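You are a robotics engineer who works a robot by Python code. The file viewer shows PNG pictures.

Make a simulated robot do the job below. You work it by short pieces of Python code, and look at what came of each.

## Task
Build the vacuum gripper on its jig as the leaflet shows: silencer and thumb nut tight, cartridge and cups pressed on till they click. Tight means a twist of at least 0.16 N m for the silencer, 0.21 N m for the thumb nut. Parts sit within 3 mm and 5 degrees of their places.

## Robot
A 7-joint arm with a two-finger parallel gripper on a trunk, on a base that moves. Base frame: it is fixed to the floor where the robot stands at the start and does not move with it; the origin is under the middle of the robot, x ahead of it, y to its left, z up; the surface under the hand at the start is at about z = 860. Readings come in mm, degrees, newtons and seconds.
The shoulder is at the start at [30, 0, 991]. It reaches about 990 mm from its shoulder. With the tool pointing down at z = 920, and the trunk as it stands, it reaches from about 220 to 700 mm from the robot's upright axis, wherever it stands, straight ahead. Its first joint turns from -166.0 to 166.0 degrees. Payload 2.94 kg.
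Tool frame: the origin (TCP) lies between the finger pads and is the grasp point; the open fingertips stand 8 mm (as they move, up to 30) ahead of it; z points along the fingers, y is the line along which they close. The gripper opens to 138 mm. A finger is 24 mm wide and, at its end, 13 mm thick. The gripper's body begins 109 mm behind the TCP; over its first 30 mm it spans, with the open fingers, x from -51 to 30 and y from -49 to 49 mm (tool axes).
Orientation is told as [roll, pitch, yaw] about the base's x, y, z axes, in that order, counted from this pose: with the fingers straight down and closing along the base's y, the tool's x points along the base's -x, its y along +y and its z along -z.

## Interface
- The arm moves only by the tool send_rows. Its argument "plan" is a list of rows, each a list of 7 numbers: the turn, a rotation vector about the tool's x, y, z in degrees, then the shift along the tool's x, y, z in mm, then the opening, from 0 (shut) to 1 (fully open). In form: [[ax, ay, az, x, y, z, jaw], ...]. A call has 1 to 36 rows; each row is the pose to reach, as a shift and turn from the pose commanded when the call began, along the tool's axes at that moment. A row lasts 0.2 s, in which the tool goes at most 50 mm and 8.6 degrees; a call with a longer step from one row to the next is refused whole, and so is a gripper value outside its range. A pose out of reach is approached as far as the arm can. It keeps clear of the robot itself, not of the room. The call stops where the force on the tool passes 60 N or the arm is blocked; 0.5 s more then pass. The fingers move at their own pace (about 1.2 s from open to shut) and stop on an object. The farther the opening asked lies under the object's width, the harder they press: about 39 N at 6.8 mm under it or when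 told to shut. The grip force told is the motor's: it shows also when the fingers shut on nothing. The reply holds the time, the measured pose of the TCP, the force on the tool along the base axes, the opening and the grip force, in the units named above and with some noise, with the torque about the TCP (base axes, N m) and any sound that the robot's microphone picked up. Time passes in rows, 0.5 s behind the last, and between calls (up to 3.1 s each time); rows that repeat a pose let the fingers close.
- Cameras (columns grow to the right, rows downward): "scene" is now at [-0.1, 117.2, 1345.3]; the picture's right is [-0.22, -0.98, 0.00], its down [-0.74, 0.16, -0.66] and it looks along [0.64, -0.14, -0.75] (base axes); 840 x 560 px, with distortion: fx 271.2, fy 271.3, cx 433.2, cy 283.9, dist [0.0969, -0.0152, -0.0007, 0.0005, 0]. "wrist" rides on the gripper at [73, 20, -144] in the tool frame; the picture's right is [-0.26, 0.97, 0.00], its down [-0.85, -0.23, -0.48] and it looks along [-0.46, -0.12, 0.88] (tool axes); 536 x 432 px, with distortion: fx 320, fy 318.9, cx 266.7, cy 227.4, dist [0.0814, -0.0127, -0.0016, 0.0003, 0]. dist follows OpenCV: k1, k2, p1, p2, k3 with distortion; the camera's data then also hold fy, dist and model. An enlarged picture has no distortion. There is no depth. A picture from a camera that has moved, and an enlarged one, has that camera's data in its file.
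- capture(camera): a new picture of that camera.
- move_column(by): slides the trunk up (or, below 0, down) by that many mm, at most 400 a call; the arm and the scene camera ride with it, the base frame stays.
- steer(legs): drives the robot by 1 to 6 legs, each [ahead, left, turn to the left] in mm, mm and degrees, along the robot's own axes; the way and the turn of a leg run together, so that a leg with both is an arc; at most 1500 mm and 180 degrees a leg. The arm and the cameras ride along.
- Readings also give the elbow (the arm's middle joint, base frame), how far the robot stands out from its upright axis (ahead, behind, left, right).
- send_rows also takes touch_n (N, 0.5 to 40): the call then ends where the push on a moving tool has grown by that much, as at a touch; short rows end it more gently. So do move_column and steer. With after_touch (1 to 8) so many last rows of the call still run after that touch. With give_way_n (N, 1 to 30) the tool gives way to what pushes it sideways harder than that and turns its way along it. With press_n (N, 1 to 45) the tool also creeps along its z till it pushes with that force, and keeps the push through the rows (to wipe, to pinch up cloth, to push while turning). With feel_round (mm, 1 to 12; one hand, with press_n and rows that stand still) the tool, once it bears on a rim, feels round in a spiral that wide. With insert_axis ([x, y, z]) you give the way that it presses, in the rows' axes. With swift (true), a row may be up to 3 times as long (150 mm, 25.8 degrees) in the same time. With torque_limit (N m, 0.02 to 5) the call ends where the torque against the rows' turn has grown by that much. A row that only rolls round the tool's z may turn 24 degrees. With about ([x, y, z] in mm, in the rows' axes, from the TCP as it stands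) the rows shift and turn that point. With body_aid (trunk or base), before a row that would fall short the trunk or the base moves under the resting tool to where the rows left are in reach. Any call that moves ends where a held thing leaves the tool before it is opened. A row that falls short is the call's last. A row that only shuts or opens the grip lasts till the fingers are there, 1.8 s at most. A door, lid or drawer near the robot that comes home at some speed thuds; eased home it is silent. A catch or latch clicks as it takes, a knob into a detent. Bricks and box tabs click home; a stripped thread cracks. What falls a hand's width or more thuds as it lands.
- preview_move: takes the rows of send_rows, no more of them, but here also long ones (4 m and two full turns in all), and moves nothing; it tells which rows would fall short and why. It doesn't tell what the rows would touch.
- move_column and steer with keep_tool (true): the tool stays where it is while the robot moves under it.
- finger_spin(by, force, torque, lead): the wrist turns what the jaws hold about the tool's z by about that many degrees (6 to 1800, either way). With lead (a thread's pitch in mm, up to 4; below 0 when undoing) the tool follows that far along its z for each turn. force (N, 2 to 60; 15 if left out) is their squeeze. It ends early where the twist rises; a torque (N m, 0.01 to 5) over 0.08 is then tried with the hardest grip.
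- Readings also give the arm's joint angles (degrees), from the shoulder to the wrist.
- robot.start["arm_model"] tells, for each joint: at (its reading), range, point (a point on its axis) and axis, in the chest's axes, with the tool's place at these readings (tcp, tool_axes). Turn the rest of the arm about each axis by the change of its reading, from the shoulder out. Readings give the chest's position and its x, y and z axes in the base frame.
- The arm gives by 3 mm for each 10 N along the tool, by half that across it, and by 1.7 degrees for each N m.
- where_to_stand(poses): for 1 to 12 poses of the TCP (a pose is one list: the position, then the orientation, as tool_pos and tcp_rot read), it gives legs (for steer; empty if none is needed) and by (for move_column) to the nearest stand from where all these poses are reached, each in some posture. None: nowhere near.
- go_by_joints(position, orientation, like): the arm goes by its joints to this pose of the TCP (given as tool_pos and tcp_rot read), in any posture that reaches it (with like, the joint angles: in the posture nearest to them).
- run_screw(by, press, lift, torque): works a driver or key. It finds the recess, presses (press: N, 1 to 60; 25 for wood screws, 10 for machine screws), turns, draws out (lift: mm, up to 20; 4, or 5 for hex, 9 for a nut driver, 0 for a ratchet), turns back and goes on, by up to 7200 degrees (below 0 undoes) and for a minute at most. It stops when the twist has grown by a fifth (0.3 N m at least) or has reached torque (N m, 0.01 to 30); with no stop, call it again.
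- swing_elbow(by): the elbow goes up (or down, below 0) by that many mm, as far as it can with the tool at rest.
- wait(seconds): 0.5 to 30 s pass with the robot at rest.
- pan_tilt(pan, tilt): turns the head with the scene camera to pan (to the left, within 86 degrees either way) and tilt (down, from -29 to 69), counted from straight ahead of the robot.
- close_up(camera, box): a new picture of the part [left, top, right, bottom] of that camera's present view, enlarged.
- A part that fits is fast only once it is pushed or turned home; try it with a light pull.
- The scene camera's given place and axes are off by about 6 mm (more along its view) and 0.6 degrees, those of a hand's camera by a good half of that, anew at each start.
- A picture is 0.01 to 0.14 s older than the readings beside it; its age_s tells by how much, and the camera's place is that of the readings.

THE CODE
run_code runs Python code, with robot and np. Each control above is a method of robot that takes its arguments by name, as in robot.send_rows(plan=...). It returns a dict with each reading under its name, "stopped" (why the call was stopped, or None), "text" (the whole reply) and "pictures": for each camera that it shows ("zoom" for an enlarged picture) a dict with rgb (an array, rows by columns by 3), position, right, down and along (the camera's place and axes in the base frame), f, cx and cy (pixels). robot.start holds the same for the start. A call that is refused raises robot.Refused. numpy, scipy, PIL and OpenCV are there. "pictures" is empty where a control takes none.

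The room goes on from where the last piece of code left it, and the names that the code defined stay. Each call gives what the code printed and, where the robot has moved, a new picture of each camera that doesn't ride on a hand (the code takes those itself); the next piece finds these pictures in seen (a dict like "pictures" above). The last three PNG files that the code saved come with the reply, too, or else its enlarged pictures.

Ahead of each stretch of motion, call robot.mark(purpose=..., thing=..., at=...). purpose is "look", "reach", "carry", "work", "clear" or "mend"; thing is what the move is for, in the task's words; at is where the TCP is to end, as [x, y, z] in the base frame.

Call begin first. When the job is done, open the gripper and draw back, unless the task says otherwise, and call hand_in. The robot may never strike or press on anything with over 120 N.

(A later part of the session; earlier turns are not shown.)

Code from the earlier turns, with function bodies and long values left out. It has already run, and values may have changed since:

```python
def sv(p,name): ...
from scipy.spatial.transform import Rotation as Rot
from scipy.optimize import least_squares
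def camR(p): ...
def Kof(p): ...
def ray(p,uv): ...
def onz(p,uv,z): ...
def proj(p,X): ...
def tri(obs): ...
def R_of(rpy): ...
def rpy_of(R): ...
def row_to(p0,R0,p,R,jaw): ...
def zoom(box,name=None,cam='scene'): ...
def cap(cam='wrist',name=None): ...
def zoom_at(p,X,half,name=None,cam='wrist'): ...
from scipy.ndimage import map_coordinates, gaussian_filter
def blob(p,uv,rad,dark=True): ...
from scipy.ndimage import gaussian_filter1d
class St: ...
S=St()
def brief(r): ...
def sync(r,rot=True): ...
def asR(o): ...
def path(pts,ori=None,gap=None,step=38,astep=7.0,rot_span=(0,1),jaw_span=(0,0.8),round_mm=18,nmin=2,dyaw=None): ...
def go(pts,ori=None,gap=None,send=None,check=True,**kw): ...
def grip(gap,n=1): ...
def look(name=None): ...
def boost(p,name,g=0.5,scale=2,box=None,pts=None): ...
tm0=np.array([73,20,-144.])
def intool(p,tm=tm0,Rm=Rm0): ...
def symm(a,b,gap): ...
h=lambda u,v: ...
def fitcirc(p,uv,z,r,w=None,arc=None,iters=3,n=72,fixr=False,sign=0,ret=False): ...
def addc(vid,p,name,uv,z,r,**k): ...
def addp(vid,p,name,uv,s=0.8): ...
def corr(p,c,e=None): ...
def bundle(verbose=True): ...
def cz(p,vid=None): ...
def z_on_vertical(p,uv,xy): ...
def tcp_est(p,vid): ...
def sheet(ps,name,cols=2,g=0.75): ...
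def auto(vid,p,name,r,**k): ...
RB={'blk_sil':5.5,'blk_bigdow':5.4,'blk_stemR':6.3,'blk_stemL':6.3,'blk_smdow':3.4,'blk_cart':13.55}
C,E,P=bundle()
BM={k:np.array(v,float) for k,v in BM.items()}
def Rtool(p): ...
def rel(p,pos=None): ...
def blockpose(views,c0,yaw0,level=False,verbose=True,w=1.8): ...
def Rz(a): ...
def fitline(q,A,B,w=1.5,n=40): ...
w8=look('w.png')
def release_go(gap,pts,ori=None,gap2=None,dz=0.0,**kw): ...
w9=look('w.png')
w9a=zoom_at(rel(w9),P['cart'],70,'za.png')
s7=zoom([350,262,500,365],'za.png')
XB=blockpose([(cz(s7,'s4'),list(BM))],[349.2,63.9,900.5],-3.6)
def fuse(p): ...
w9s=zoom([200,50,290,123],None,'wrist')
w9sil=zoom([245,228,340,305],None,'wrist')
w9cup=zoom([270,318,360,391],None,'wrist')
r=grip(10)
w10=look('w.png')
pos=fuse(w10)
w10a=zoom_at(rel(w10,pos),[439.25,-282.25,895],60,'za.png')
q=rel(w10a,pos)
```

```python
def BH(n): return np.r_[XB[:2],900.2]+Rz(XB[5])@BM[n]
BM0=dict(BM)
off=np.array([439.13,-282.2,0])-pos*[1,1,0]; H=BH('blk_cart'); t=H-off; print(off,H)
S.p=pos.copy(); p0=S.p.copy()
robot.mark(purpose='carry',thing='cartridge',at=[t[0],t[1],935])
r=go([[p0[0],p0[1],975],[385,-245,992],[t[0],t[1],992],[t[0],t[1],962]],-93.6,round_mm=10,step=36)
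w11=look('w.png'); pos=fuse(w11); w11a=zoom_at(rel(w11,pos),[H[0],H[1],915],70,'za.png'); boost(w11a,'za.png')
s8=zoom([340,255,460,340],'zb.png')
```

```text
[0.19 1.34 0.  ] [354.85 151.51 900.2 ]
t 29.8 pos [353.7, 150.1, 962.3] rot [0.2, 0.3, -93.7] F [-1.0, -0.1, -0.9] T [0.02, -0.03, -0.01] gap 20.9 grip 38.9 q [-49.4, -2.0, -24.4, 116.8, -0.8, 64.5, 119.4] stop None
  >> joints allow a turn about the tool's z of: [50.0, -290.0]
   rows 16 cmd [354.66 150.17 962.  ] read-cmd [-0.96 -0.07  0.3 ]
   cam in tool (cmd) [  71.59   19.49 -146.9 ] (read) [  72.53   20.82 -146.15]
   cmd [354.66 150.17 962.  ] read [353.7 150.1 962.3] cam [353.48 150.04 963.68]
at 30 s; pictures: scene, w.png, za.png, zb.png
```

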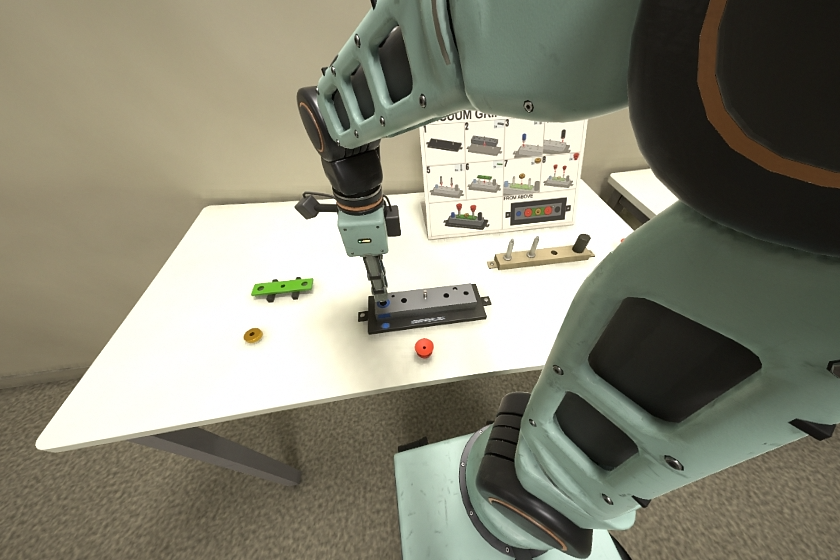

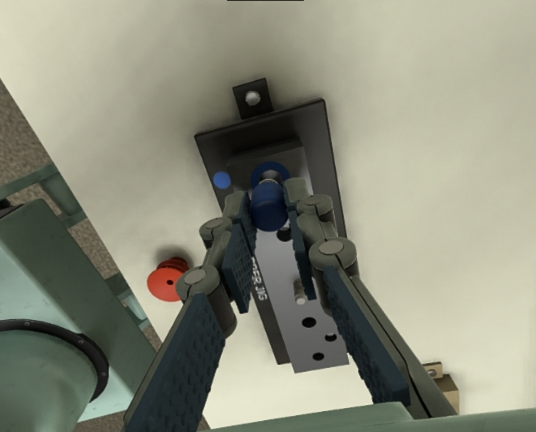

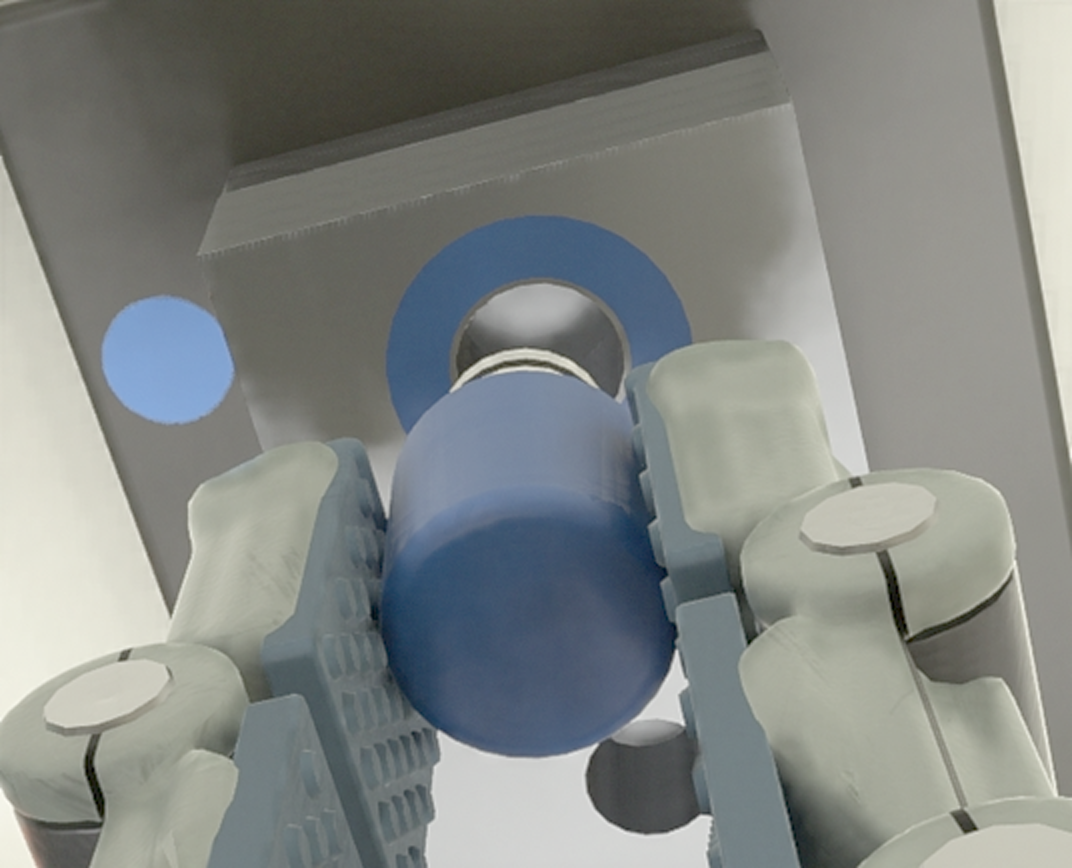

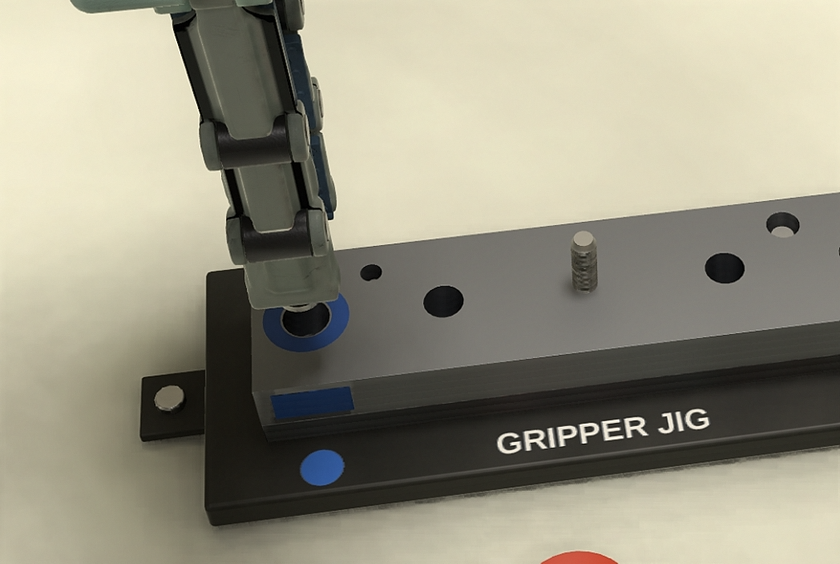

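```python
RB.update(blk_cart=13.46,blk_smdow=3.45)
def blockpose(views,c0,yaw0,level=True,verbose=True,w=1.8):
    x=np.r_[c0,0,0,yaw0]
    for it in range(2):
        R=Rot.from_euler('xyz',x[3:],degrees=True).as_matrix(); ob=[]
        for q,ns in views:
            for n in ns:
                n,arc=(n,None) if isinstance(n,str) else n
                X=x[:3]+R@BM[n]; u,_,rr,e=fitcirc(q,proj(q,X)[0],X[2],RB[n],w=w if it==0 else 0.6,arc=arc,fixr=arc is not None); ob.append((q,n,u,rr,e))
        def f(x):
            R=Rot.from_euler('xyz',x[3:],degrees=True).as_matrix()
            return np.concatenate([proj(q,x[:3]+R@BM[n])[0]-u for q,n,u,_,_ in ob]+[x[3:5]*(10 if level else 0.01)]+([[(x[5]-yaw0)*2]] if level else []))
        s=least_squares(f,x,loss='soft_l1'); x=s.x
    if verbose: print('block',x,'res px',np.abs(s.fun).max().round(2),[(n[4:],round(float(rr),2),round(e,2)) for _,n,_,rr,e in ob])
    return x
w11b=zoom([265,285,375,375],None,'wrist')
xb=blockpose([(rel(w11a,pos),[('blk_cart',(20,190))]),(rel(w11b,pos),['blk_stemR','blk_sil'])],np.r_[XB[:2],900.2],XB[5])
Hh=xb[:3]+Rz(xb[5])@BM['blk_cart']; print('bore',Hh)
q=rel(w11a,pos); zb_=pos[2]-33.98
b=fitcirc(q,proj(q,[pos[0],pos[1]+1.3,zb_])[0],zb_,10.5,arc=(45,135),w=1.0,fixr=True);tp=fitcirc(q,proj(q,[pos[0],pos[1]+1.3,zb_+22.5])[0],zb_+22.5,10.4,arc=(215,325),w=1.5,fixr=True); print(pos,b,tp)
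for L in (14,16,18): print(L,fitcirc(q,proj(q,b[1]-[0,0,L])[0],zb_-L,7.0,arc=(55,125),w=1.0,fixr=True,sign=-1))
print(fitcirc(cz(s7,'s4'),proj(cz(s7,'s4'),H)[0],901.5,7.3,w=0.7))
```

```text
block [349.88  63.64 899.82  -0.     0.    -3.69] res px 0.03 [('cart', 13.46, 0.02), ('stemR', 6.3, 0.02), ('sil', 5.5, 0.02)]
bore [355.54 151.46 899.82]
[353.95 150.1  962.66] (array([264.84, 246.57]), array([354.52, 151.79, 928.68]), 10.5, 0.09317113638500718) (array([264.24, 312.94]), array([354.1 , 151.44, 951.18]), 10.4, 0.02320337266898509)
14 (array([262.15, 214.45]), array([354.16, 151.72, 914.68]), 7.0, 0.014234891222535406)
16 (array([261.99, 214.04]), array([353.93, 151.05, 912.68]), 7.0, 0.013301391377686933)
18 (array([261.86, 213.62]), array([353.7 , 150.38, 910.68]), 7.0, 0.013986494239223823)
(array([189.29, 224.56]), array([354.74, 151.5 , 901.5 ]), np.float64(7.271710419598628), 0.03239203554362868)
at 30 s; pictures: 130_zoom.png
```

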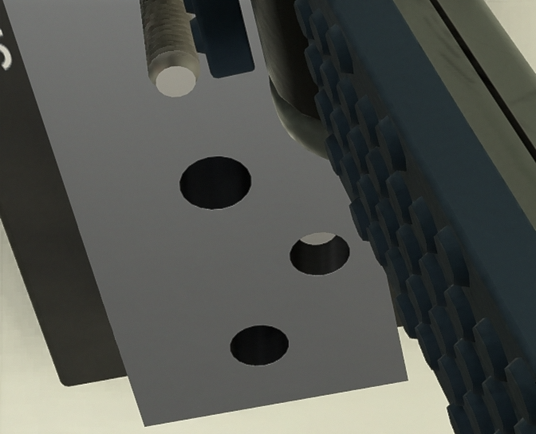

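```python
S.p=pos.copy(); t=pos+[1.4,-0.05,0]
robot.mark(purpose='work',thing='cartridge',at=[t[0],t[1],934])
r=go([[t[0],t[1],956],[t[0],t[1],934]],step=3.0,round_mm=1,send=dict(touch_n=6)); CT=t.copy()
w12=look('w.png'); pos=fuse(w12); w12b=zoom([265,310,390,411],None,'wrist'); w12a=zoom([200,140,340,253],None,'wrist'); boost(w12a,'za.png')
```

```text
t 32.2 pos [357.1, 149.7, 941.0] rot [0.3, 0.2, -93.7] F [-0.4, 0.8, 0.3] T [0.02, 0.01, 0.02] gap 20.9 grip 39.0 q [-48.8, -0.1, -24.4, 119.1, 0.0, 60.7, 118.5] stop stopped in row 9: the force on the tool changed by as much as was asked; the commanded pose now lies on the row's line, as far along as the tool got
  >> joints allow a turn about the tool's z of: [50.0, -290.0]
  >> stopped in row 9: the force on the tool changed by as much as was asked; the commanded pose now lies on the row's line, as far along as the tool got
   rows 10 cmd [357.1 149.7 941. ] read-cmd [0. 0. 0.]
   cam in tool (cmd) [  72.9    18.36 -143.8 ] (read) [  73.43   18.98 -143.45]
   cmd [357.1 149.7 941. ] read [357.1 149.7 941. ] cam [354.63 150.85 939.67]
at 32 s; pictures: scene, w.png, za.png
```

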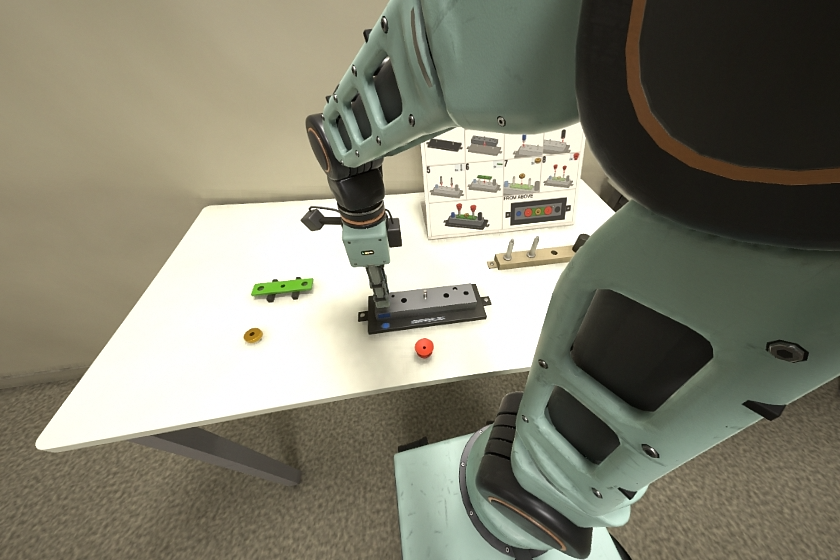

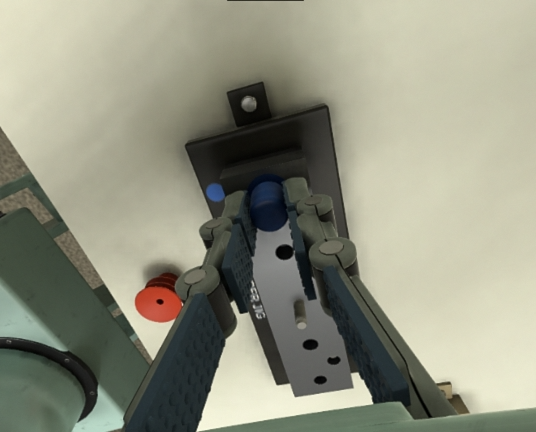

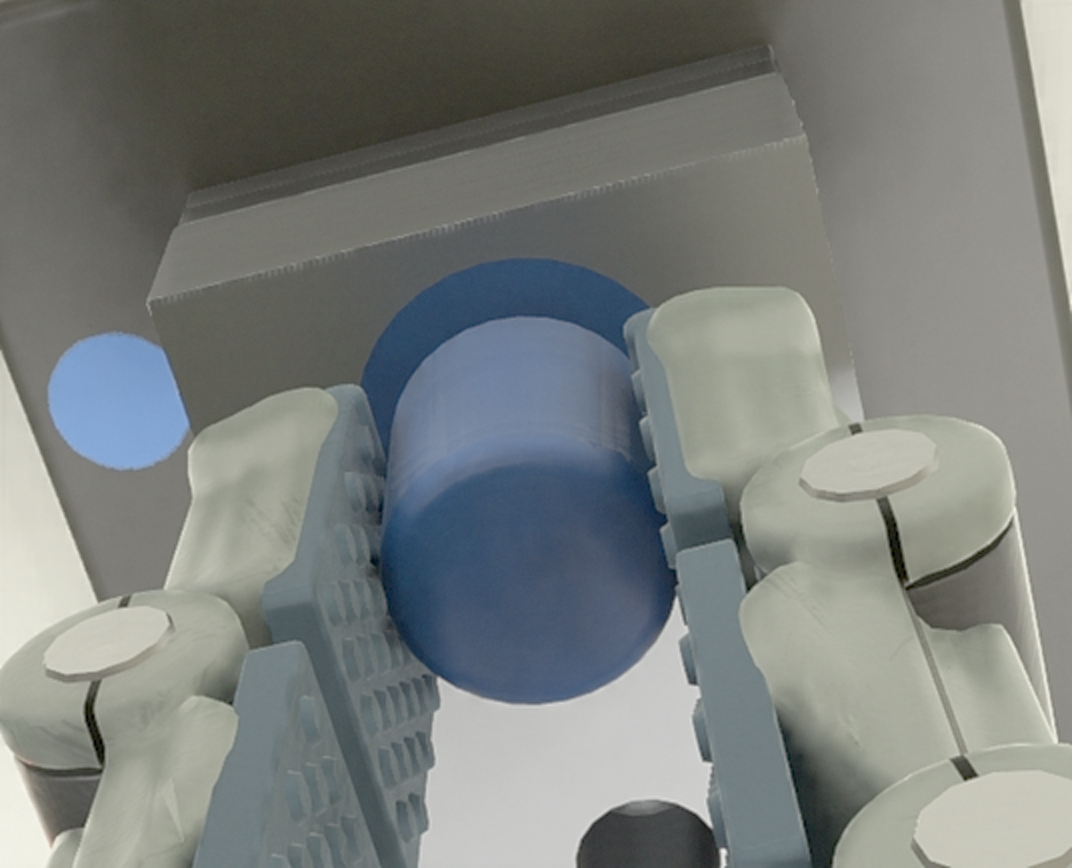

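```python
xb=blockpose([(rel(w12a,pos),[('blk_cart',(50,160))]),(rel(w12b,pos),['blk_stemR','blk_sil'])],np.r_[XB[:2]+[1,0],900.2],XB[5]); print('tcp-bore',pos-(xb[:3]+Rz(xb[5])@BM['blk_cart']))
r=robot.send_rows(plan=[[0,0,0,0,0,0,S.jaw]]*8,press_n=35); S.last=r; brief(r); sync(r,rot=False)
w13=look('w.png'); pos=fuse(w13); w13b=zoom([265,310,390,411],None,'wrist'); w13a=zoom([200,140,340,253],None,'wrist'); boost(w13a,'za.png')
xb=blockpose([(rel(w13a,pos),[('blk_cart',(50,140))]),(rel(w13b,pos),['blk_stemR','blk_sil'])],np.r_[XB[:2]+[1,0],900.2],XB[5]); print('tcp-bore',pos-(xb[:3]+Rz(xb[5])@BM['blk_cart']))
```

```text
block [350.47  63.42 900.89  -0.    -0.    -3.78] res px 0.17 [('cart', 13.46, 0.02), ('stemR', 6.29, 0.02), ('sil', 5.48, 0.03)]
tcp-bore [-0.   -1.15 39.66]
t 33.9 pos [355.3, 151.3, 934.1] rot [0.5, 0.6, -93.8] F [-4.0, -2.5, 34.6] T [-0.05, 0.13, 0.03] gap 20.9 grip 38.9 q [-48.4, 0.4, -24.3, 119.8, 0.5, 59.2, 118.0] stop None
  >> mean force: [-2.44, -1.35, 24.06]
  >> joints allow a turn about the tool's z of: [50.0, -290.0]
  >> heard: snap
   cam in tool (cmd) [  71.02   20.38 -146.3 ] (read) [  72.62   21.4  -145.37]
   cmd [355.3 151.3 934.1] read [355.3 151.3 934.1] cam [355.67 151.13 934.78]
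block [349.92  64.8  900.66  -0.    -0.    -3.73] res px 0.1 [('cart', 13.46, 0.02), ('stemR', 6.29, 0.02), ('sil', 5.49, 0.02)]
tcp-bore [-0.23 -1.37 33.67]
at 34 s; pictures: scene, w.png, za.png
```

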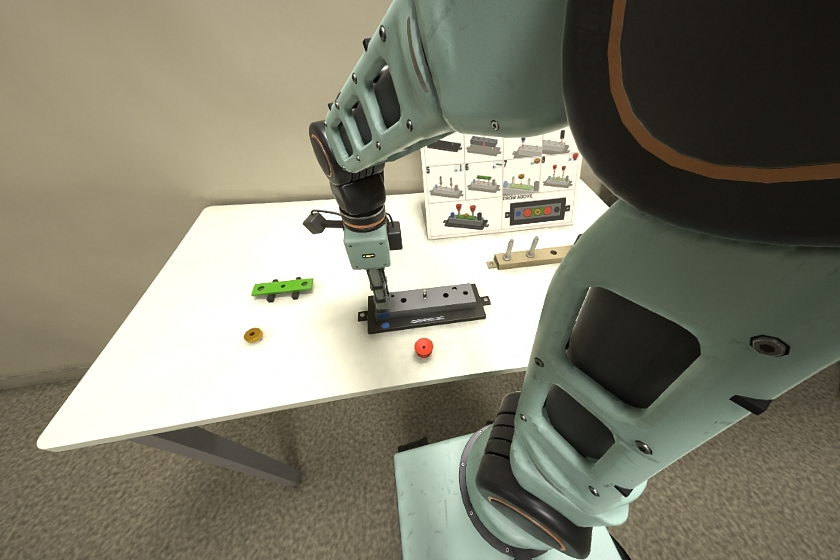

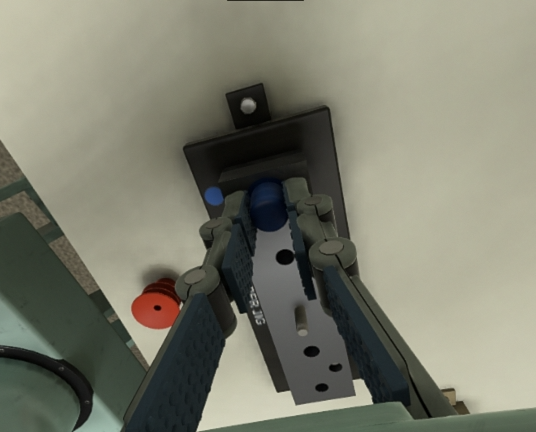

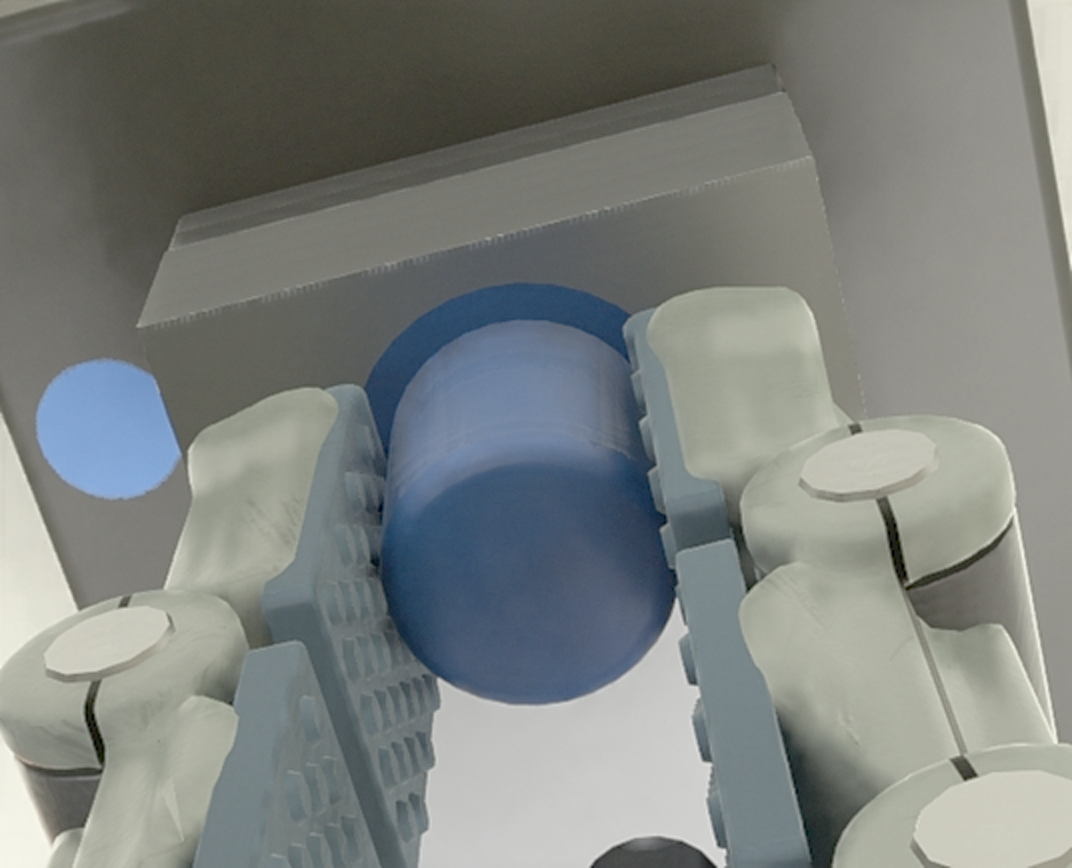

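```python
rows=[[0,0,0,0,0,-z,S.jaw] for z in (3,6,8.5,10,11.2,11.2,11.2)]
r=robot.send_rows(plan=rows,touch_n=39.5); S.last=r; brief(r); sync(r,rot=False)
w14=look(); pos=fuse(w14); w14b=zoom([265,310,390,411],None,'wrist'); w14a=zoom([200,140,340,253],'za.png','wrist')
xb=blockpose([(rel(w14a,pos),[('blk_cart',(50,140))]),(rel(w14b,pos),['blk_stemR','blk_sil'])],np.r_[XB[:2]+[1,0],900.2],XB[5]); print('tcp-bore',pos-(xb[:3]+Rz(xb[5])@BM['blk_cart']))
```

```text
t 35.5 pos [355.5, 151.5, 934.2] rot [0.4, 0.4, -93.7] F [-0.7, -0.7, 8.9] T [0.01, 0.02, 0.02] gap 20.9 grip 38.8 q [-48.4, 0.3, -24.1, 119.8, 0.3, 59.5, 118.2] stop None
  >> mean force: [-0.4, -0.66, 9.24]
  >> joints allow a turn about the tool's z of: [50.0, -290.0]
   cam in tool (cmd) [  70.79   19.89 -145.2 ] (read) [  71.84   20.78 -144.56]
   cmd [355.5 151.5 934.2] read [355.5 151.5 934.2] cam [355.04 150.92 933.94]
block [349.65  64.65 900.01   0.     0.    -3.77] res px 0.13 [('cart', 13.46, 0.02), ('stemR', 6.29, 0.02), ('sil', 5.48, 0.03)]
tcp-bore [-0.09 -1.16 34.1 ]
at 36 s; pictures: scene, za.png
```

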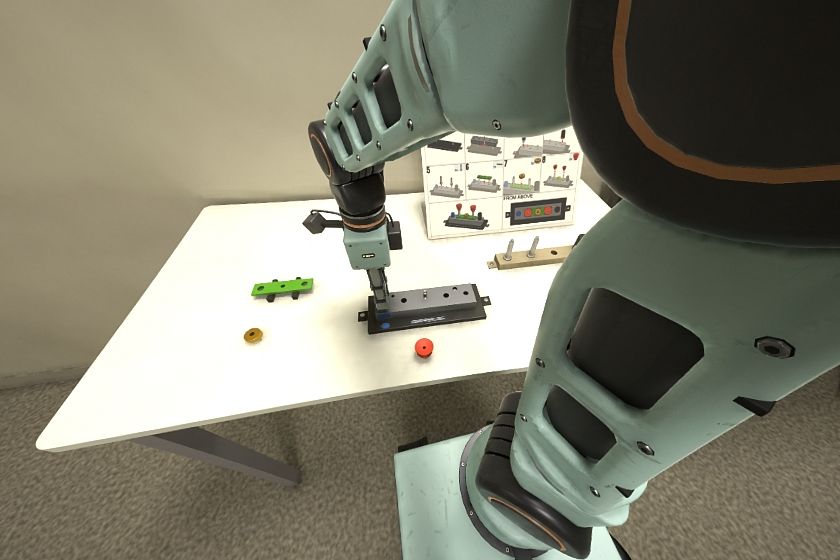

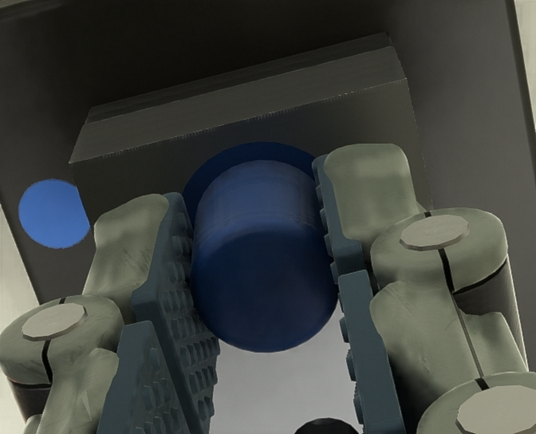

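```python
rows=[[0,0,0,0,0,-z,S.jaw] for z in (2.5,4.4,5.4,5.4,5.4)]
r=robot.send_rows(plan=rows); S.last=r; brief(r); sync(r,rot=False)
w14=look(); pos=fuse(w14); w14b=zoom([265,310,390,411],None,'wrist'); w14a=zoom([200,140,340,253],'za.png','wrist')
xb=blockpose([(rel(w14a,pos),[('blk_cart',(50,140))]),(rel(w14b,pos),['blk_stemR','blk_sil'])],np.r_[XB[:2]+[1,0],900.2],XB[5]); print('tcp-bore',pos-(xb[:3]+Rz(xb[5])@BM['blk_cart']))
```

```text
t 36.6 pos [355.3, 149.9, 934.2] rot [0.3, 0.3, -93.6] F [0.3, 0.2, -3.9] T [0.04, -0.03, -0.01] gap 20.9 grip 39.0 q [-48.3, 0.2, -24.0, 119.6, 0.2, 59.8, 118.3] stop None
  >> mean force: [0.1, -0.26, -4.83]
  >> joints allow a turn about the tool's z of: [50.0, -290.0]
   cam in tool (cmd) [  72.71   20.17 -145.6 ] (read) [  73.47   20.93 -145.11]
   cmd [355.3 149.9 934.2] read [355.3 149.9 934.2] cam [354.97 150.57 934.7 ]
block [349.58  63.17 899.84   0.    -0.    -3.62] res px 0.16 [('cart', 13.46, 0.02), ('stemR', 6.29, 0.03), ('sil', 5.48, 0.03)]
tcp-bore [ 0.05 -0.87 34.53]
at 37 s; pictures: scene, za.png
```

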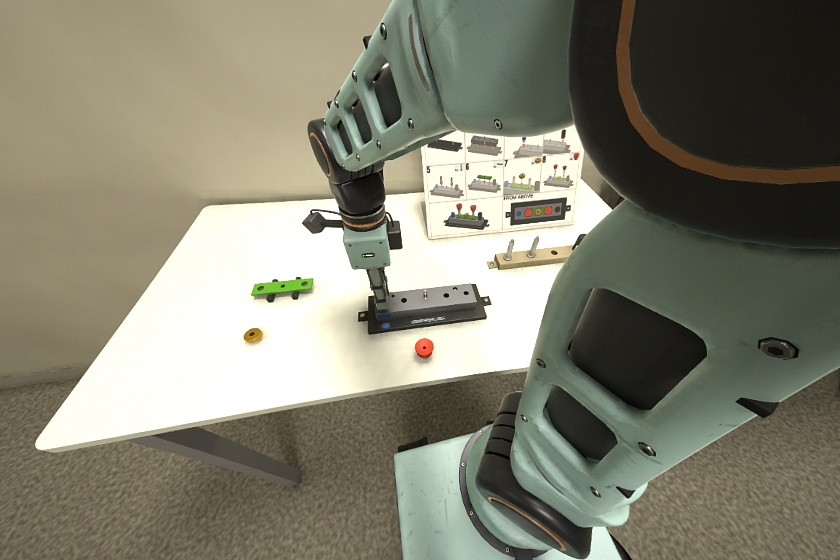

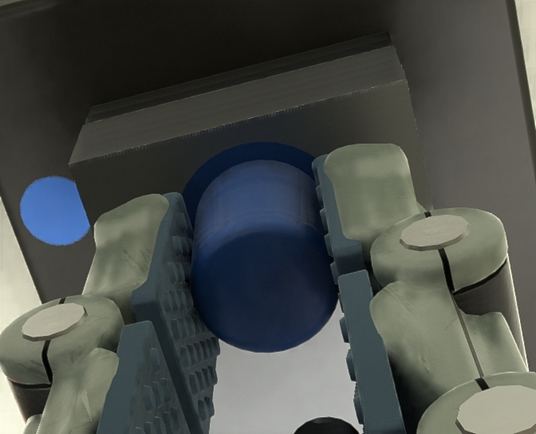

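```python
robot.mark(purpose='clear',thing='cartridge',at=[355,150,990])
r=robot.send_rows(plan=[[0,0,0,0,0,2.6,S.jaw],[0,0,0,0,0,2.6,38/138]]); brief(r); S.jaw=38/138; S.last=r
S.p=np.array([355.3,150.4,933.8]); S.R=R_of([0,0,-93.6])
robot.mark(purpose='reach',thing='silencer',at=[435.6,-342.2,922])
r=go([[355.3,150.4,985],[385,-230,985],[435.6,-342.2,985],[435.6,-342.2,936]],-93.6,46,round_mm=14)
w15=look('w.png'); pos=fuse(w15); w15a=zoom_at(rel(w15,pos),[435.6,-342.2,903],62,'za.png'); boost(w15a,'za.png')
w15h=zoom_at(rel(w15,pos),[439.2,-282.3,880],45,'zb.png')
```

```text
t 37.3 pos [355.2, 150.8, 934.6] rot [0.3, 0.2, -93.7] F [0.0, -0.1, -0.6] T [-0.02, -0.04, 0.02] gap 37.8 grip 0.0 q [-48.3, 0.4, -24.0, 119.7, 0.3, 59.5, 118.2] stop None
  >> joints allow a turn about the tool's z of: [50.0, -290.0]
t 41.3 pos [435.0, -343.5, 936.5] rot [0.3, 0.4, -93.5] F [0.4, -0.3, 0.2] T [-0.02, 0.02, -0.01] gap 46.3 grip 0.1 q [6.5, 35.4, -52.4, 84.1, 28.8, 74.6, 32.7] stop None
  >> joints allow a turn about the tool's z of: [160.0, -230.0]
   rows 16 cmd [ 435.6 -342.2  936. ] read-cmd [-0.6 -1.3  0.5]
   cam in tool (cmd) [  70.63   20.61 -145.4 ] (read) [  72.94   22.   -144.28]
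   cmd [ 435.6 -342.2  936. ] read [ 435.  -343.5  936.5] cam [ 435.56 -343.5   936.23]
at 41 s; pictures: scene, w.png, za.png, zb.png
```

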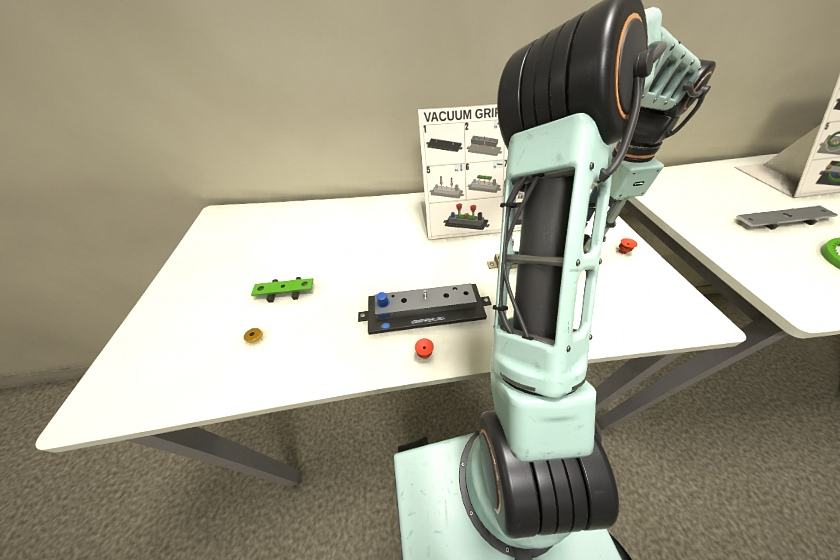

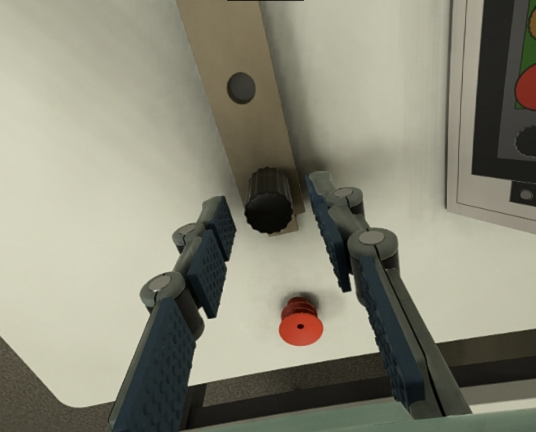

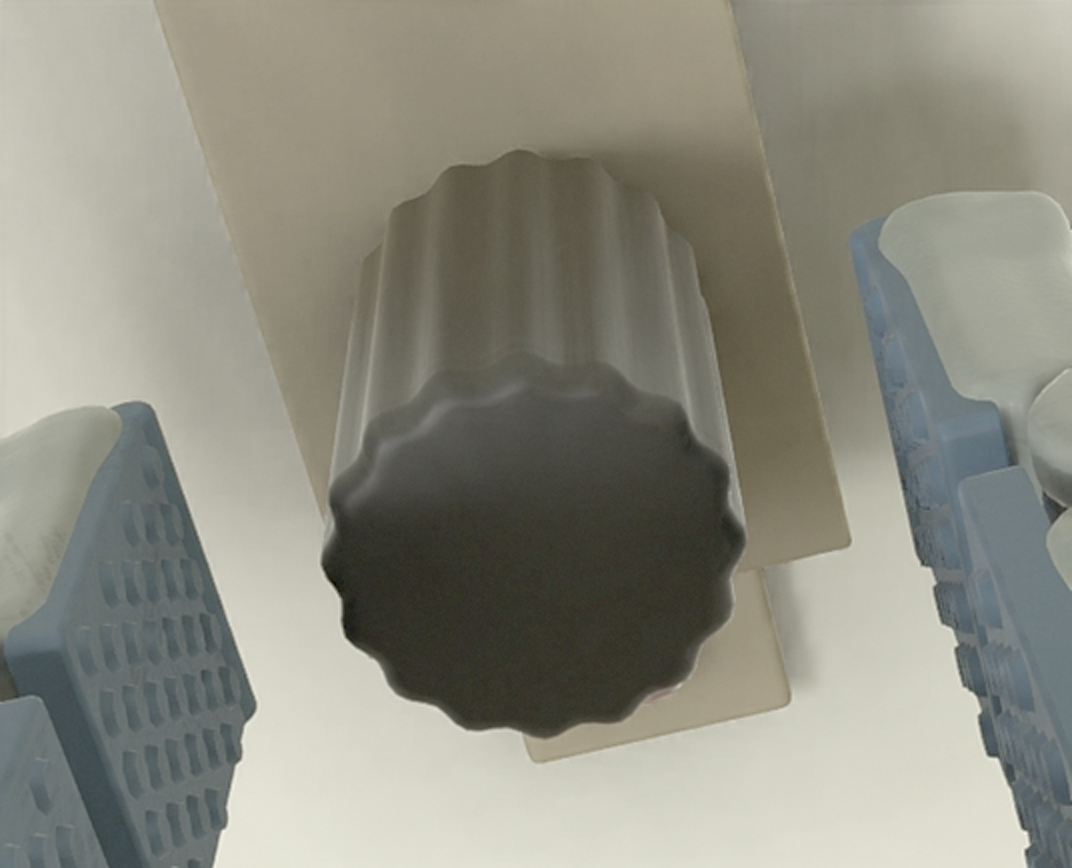

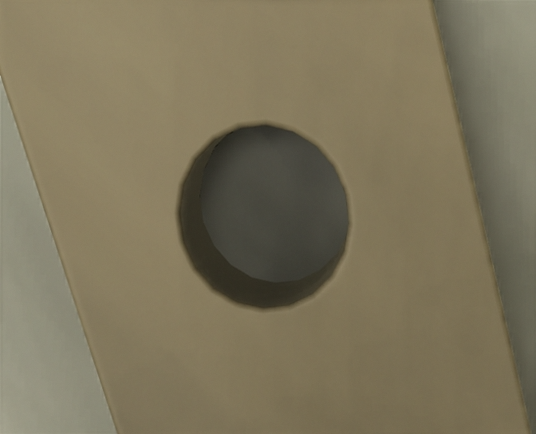

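```python
def circ_pts(q,uvs,z,r=None):
    X=np.array([onz(q,uv,z)[:2] for uv in uvs]); r0=r or 13
    A=np.c_[2*X,np.ones(len(X))]; k=np.linalg.lstsq(A,(X**2).sum(1),rcond=None)[0]
    f=least_squares(lambda x:np.linalg.norm(X-x[:2],axis=1)-(r or x[2]),[k[0],k[1],r0]); return f.x,np.abs(f.fun).max().round(2),np.degrees(np.arctan2(*(X-f.x[:2]).T[::-1])).round(0)
def ribs(q,uvs,z,n,sgn):
    X=np.array([onz(q,uv,z)[:2] for uv in uvs]); Z=X[:,0]+1j*X[:,1]; A=np.c_[np.ones(len(Z)),np.exp(sgn*2j*np.pi*np.arange(len(Z))/n)]
    k=np.linalg.lstsq(A,Z,rcond=None)[0]; return np.array([k[0].real,k[0].imag,abs(k[1]),np.degrees(np.angle(k[1])),np.abs(A@k-Z).max()])
q=rel(w15a,pos)
bt=[h(*u) for u in [(365,258),(391,210),(449,167),(522,150),(592,159),(655,195),(692,245)]]
tt=[h(*u) for u in [(322,560),(345,633),(397,692),(467,728),(543,737),(620,721),(686,683),(731,615),(745,540)]]
print(pos,circ_pts(q,bt,880),circ_pts(q,tt,921),ribs(q,bt,880,16,-1),ribs(q,tt,921,16,1),sep='\n')
print(fitcirc(rel(w15h,pos),(264,216),880,8,w=0.7))
s9=zoom([350,262,500,365],'za.png'); xs=blockpose([(cz(s9,'s4'),['blk_sil','blk_bigdow','blk_stemR','blk_stemL','blk_smdow'])],XB[:3],-3.7,level=False)
```

```text
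[ 435.39 -343.07  936.24]
(array([ 435.2 , -342.58,   13.53]), np.float64(0.12), array([139., 121.,  98.,  75.,  52.,  29.,   8.]))
(array([ 435.22, -342.39,   13.31]), np.float64(0.18), array([ 164., -173., -150., -127., -106.,  -83.,  -62.,  -37.,  -14.]))
[ 435.2  -342.46   13.45  142.14    0.55]
[ 435.23 -342.33   13.34  164.51    0.36]
(array([263.36, 218.02]), array([ 438.8 , -282.54,  880.  ]), np.float64(8.0790189114827), 0.03399000462624713)
block [349.25  63.7  901.51  -0.03   0.08  -3.73] res px 0.04 [('sil', 5.5, 0.02), ('bigdow', 5.43, 0.04), ('stemR', 6.29, 0.02), ('stemL', 6.29, 0.02), ('smdow', 3.41, 0.03)]
at 41 s; pictures: za.png
```

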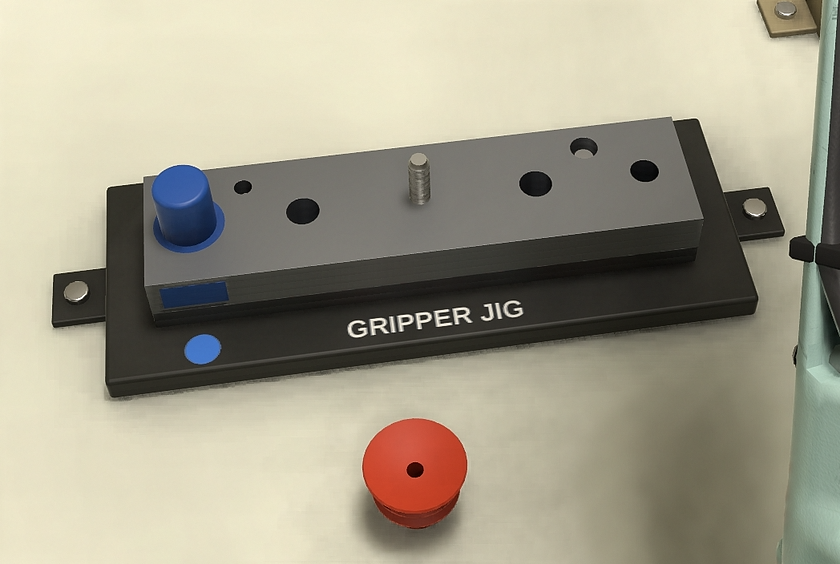

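```python
S.p=pos.copy(); S.R=Rtool(w15); print(rpy_of(S.R))
r=go([[435.2,-342.45,922]],-93.7,38,step=10)
r=grip(15)
w16=look(); pos=fuse(w16); w16a=zoom([206,160,330,260],None,'wrist'); boost(w16a,'za.png'); print(rpy_of(Rtool(w16)))
def fitknurl(q,c0,z,R,depth,n,arc,w=1.6):
    "centre of a fluted rim: edge points against r = R - depth*(1-cos(n*(th-ph)))/2"
    img=np.asarray(q['rgb'],float); img=np.stack([gaussian_filter(np.sqrt(img[...,i]),0.8) for i in range(3)],-1); c=np.array(c0[:2],float)
    for it in range(2):
        th=np.radians(np.concatenate([np.linspace(a,b,160) for a,b in np.atleast_2d(arc)])); rr=np.linspace(R-depth-w,R+w,81)
        Pp=np.stack([c[0]+np.outer(np.cos(th),rr),c[1]+np.outer(np.sin(th),rr),np.full((len(th),81),z)],-1); u=proj(q,Pp.reshape(-1,3))
        v=np.stack([map_coordinates(img[...,i],[u[:,1],u[:,0]],order=1,mode='nearest') for i in range(3)],-1).reshape(len(th),81,3)
        g=np.linalg.norm(gaussian_filter1d(v,1.5,axis=1,order=1,mode='nearest'),axis=2); Ee=Pp[np.arange(len(th)),g.argmax(1),:2]
        def f(x):
            d=Ee-x[:2]; a=np.arctan2(d[:,1],d[:,0]); return np.linalg.norm(d,axis=1)-(R-depth/2+x[2]*np.cos(n*a)+x[3]*np.sin(n*a))
        s=least_squares(f,[c[0],c[1],0,0],loss='cauchy',f_scale=0.15); c=s.x[:2]; w*=0.5
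    return np.r_[c,z],float(np.hypot(*s.x[2:]).round(2)),float(np.degrees(np.arctan2(s.x[3],s.x[2])/n).round(1)),float(np.median(np.abs(s.fun)).round(3))
q15=rel(w15a,[435.39,-343.07,936.24]); print(fitknurl(q15,[435.2,-342.45],880,13.45,0.6,16,(20,135)),fitknurl(q15,[435.2,-342.45],921,13.3,0.6,16,(190,330)))
q=rel(w16a,pos); sb=fitknurl(q,pos,880,13.45,0.6,16,(35,125)); st=fitknurl(q,pos,921,13.3,0.6,16,(215,300)); print(pos,sb,st)
```

```text
[  0.28   0.29 -93.63]
t 42.2 pos [435.2, -341.0, 922.7] rot [0.2, -0.3, -93.6] F [-0.2, 0.1, 0.0] T [0.04, 0.0, 0.01] gap 38.1 grip 0.1 q [5.9, 35.8, -52.0, 86.0, 29.0, 72.0, 32.6] stop None
  >> joints allow a turn about the tool's z of: [160.0, -230.0]
   rows 2 cmd [ 435.2  -342.45  922.  ] read-cmd [0.   1.45 0.7 ]
t 43.0 pos [435.1, -341.2, 922.6] rot [0.2, -0.3, -93.7] F [0.0, -0.2, -0.7] T [-0.01, -0.02, 0.02] gap 27.2 grip 39.0 q [5.9, 35.8, -52.0, 86.1, 29.0, 71.9, 32.5] stop None
  >> mean force: [0.09, 0.0, -0.4]
  >> joints allow a turn about the tool's z of: [160.0, -230.0]
   cam in tool (cmd) [  73.84   20.78 -144.3 ] (read) [  71.85   21.46 -144.  ]
   cmd [ 435.2  -342.45  922.  ] read [ 435.1 -341.2  922.6] cam [ 435.64 -342.11  921.89]
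[  0.27  -0.3  -93.56]
(array([ 435.16, -342.55,  880.  ]), 0.37, 7.9, 0.039) (array([ 435.1 , -342.31,  921.  ]), 0.35, 7.7, 0.042)
[ 435.31 -341.92  922.16] (array([ 435.27, -342.98,  880.  ]), 0.36, 7.8, 0.025) (array([ 435.22, -343.04,  921.  ]), 0.36, 7.9, 0.025)
at 43 s; pictures: scene, za.png
```

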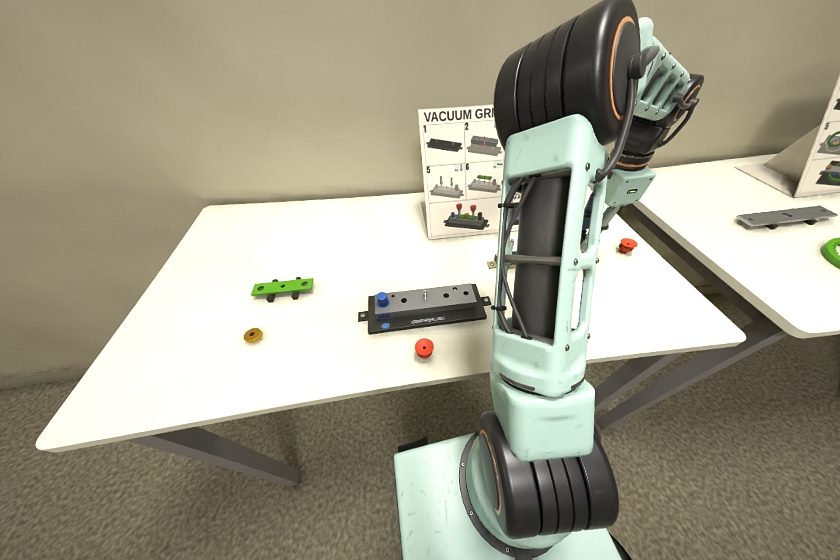

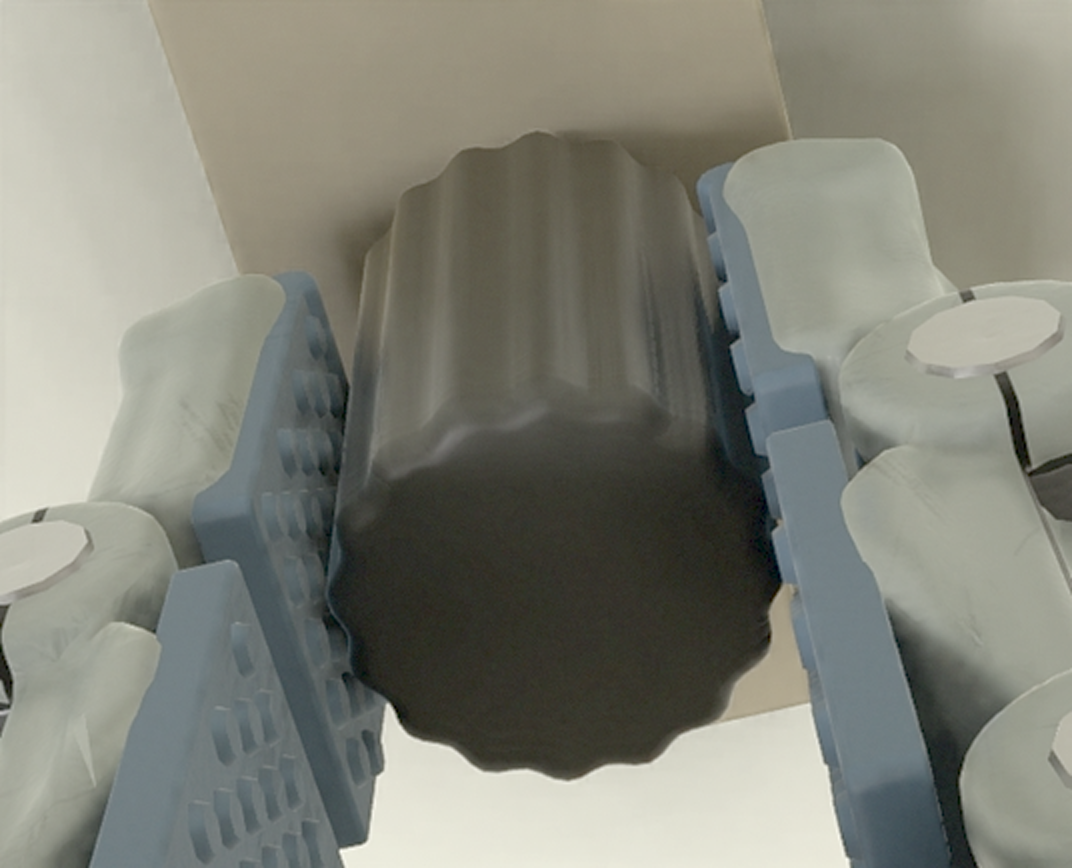

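```python
Rt=Rtool(w16); SB=Rt.T@(sb[0]-pos); STP=Rt.T@(st[0]-pos); print(SB,STP)
H=BH('blk_sil'); Rn=R_of([0,0,84]); t=H-Rn@SB; S.p=pos.copy(); p0=S.p.copy(); print(H,t)
robot.mark(purpose='carry',thing='silencer',at=[t[0],t[1],950])
r=go([[p0[0],p0[1],972],[390,-300,985],[t[0],t[1],985],[t[0],t[1],962]],84,round_mm=9,step=32,astep=7.4,rot_span=(0.08,0.93))
w17=look('w.png'); pos=fuse(w17); print(rpy_of(Rtool(w17))); w17a=zoom([206,150,330,250],None,'wrist'); boost(w17a,'za.png')
s10=zoom([420,245,520,315],'zb.png')
```

```text
[-0.84 -0.18 42.17] [-1.12 -0.03  1.17]
[343.49 -24.12 900.2 ] [343.23 -24.94 942.37]
t 49.1 pos [343.3, -23.5, 960.1] rot [-0.1, -0.1, 84.2] F [0.0, -0.3, 0.5] T [0.02, -0.01, 0.01] gap 27.2 grip 39.1 q [-32.7, -9.8, -33.8, 123.7, -5.9, 64.5, -81.9] stop None
  >> joints allow a turn about the tool's z of: [60.0, -150.0]
   rows 26 cmd [343.23 -24.94 962.  ] read-cmd [ 0.07  1.44 -1.9 ]
   cam in tool (cmd) [  72.41   16.75 -142.  ] (read) [  73.54   16.68 -144.06]
   cmd [343.23 -24.94 962.  ] read [343.3 -23.5 960.1] cam [345.38 -23.98 959.47]
[-0.06 -0.11 84.1 ]
at 49 s; pictures: scene, w.png, za.png, zb.png
```

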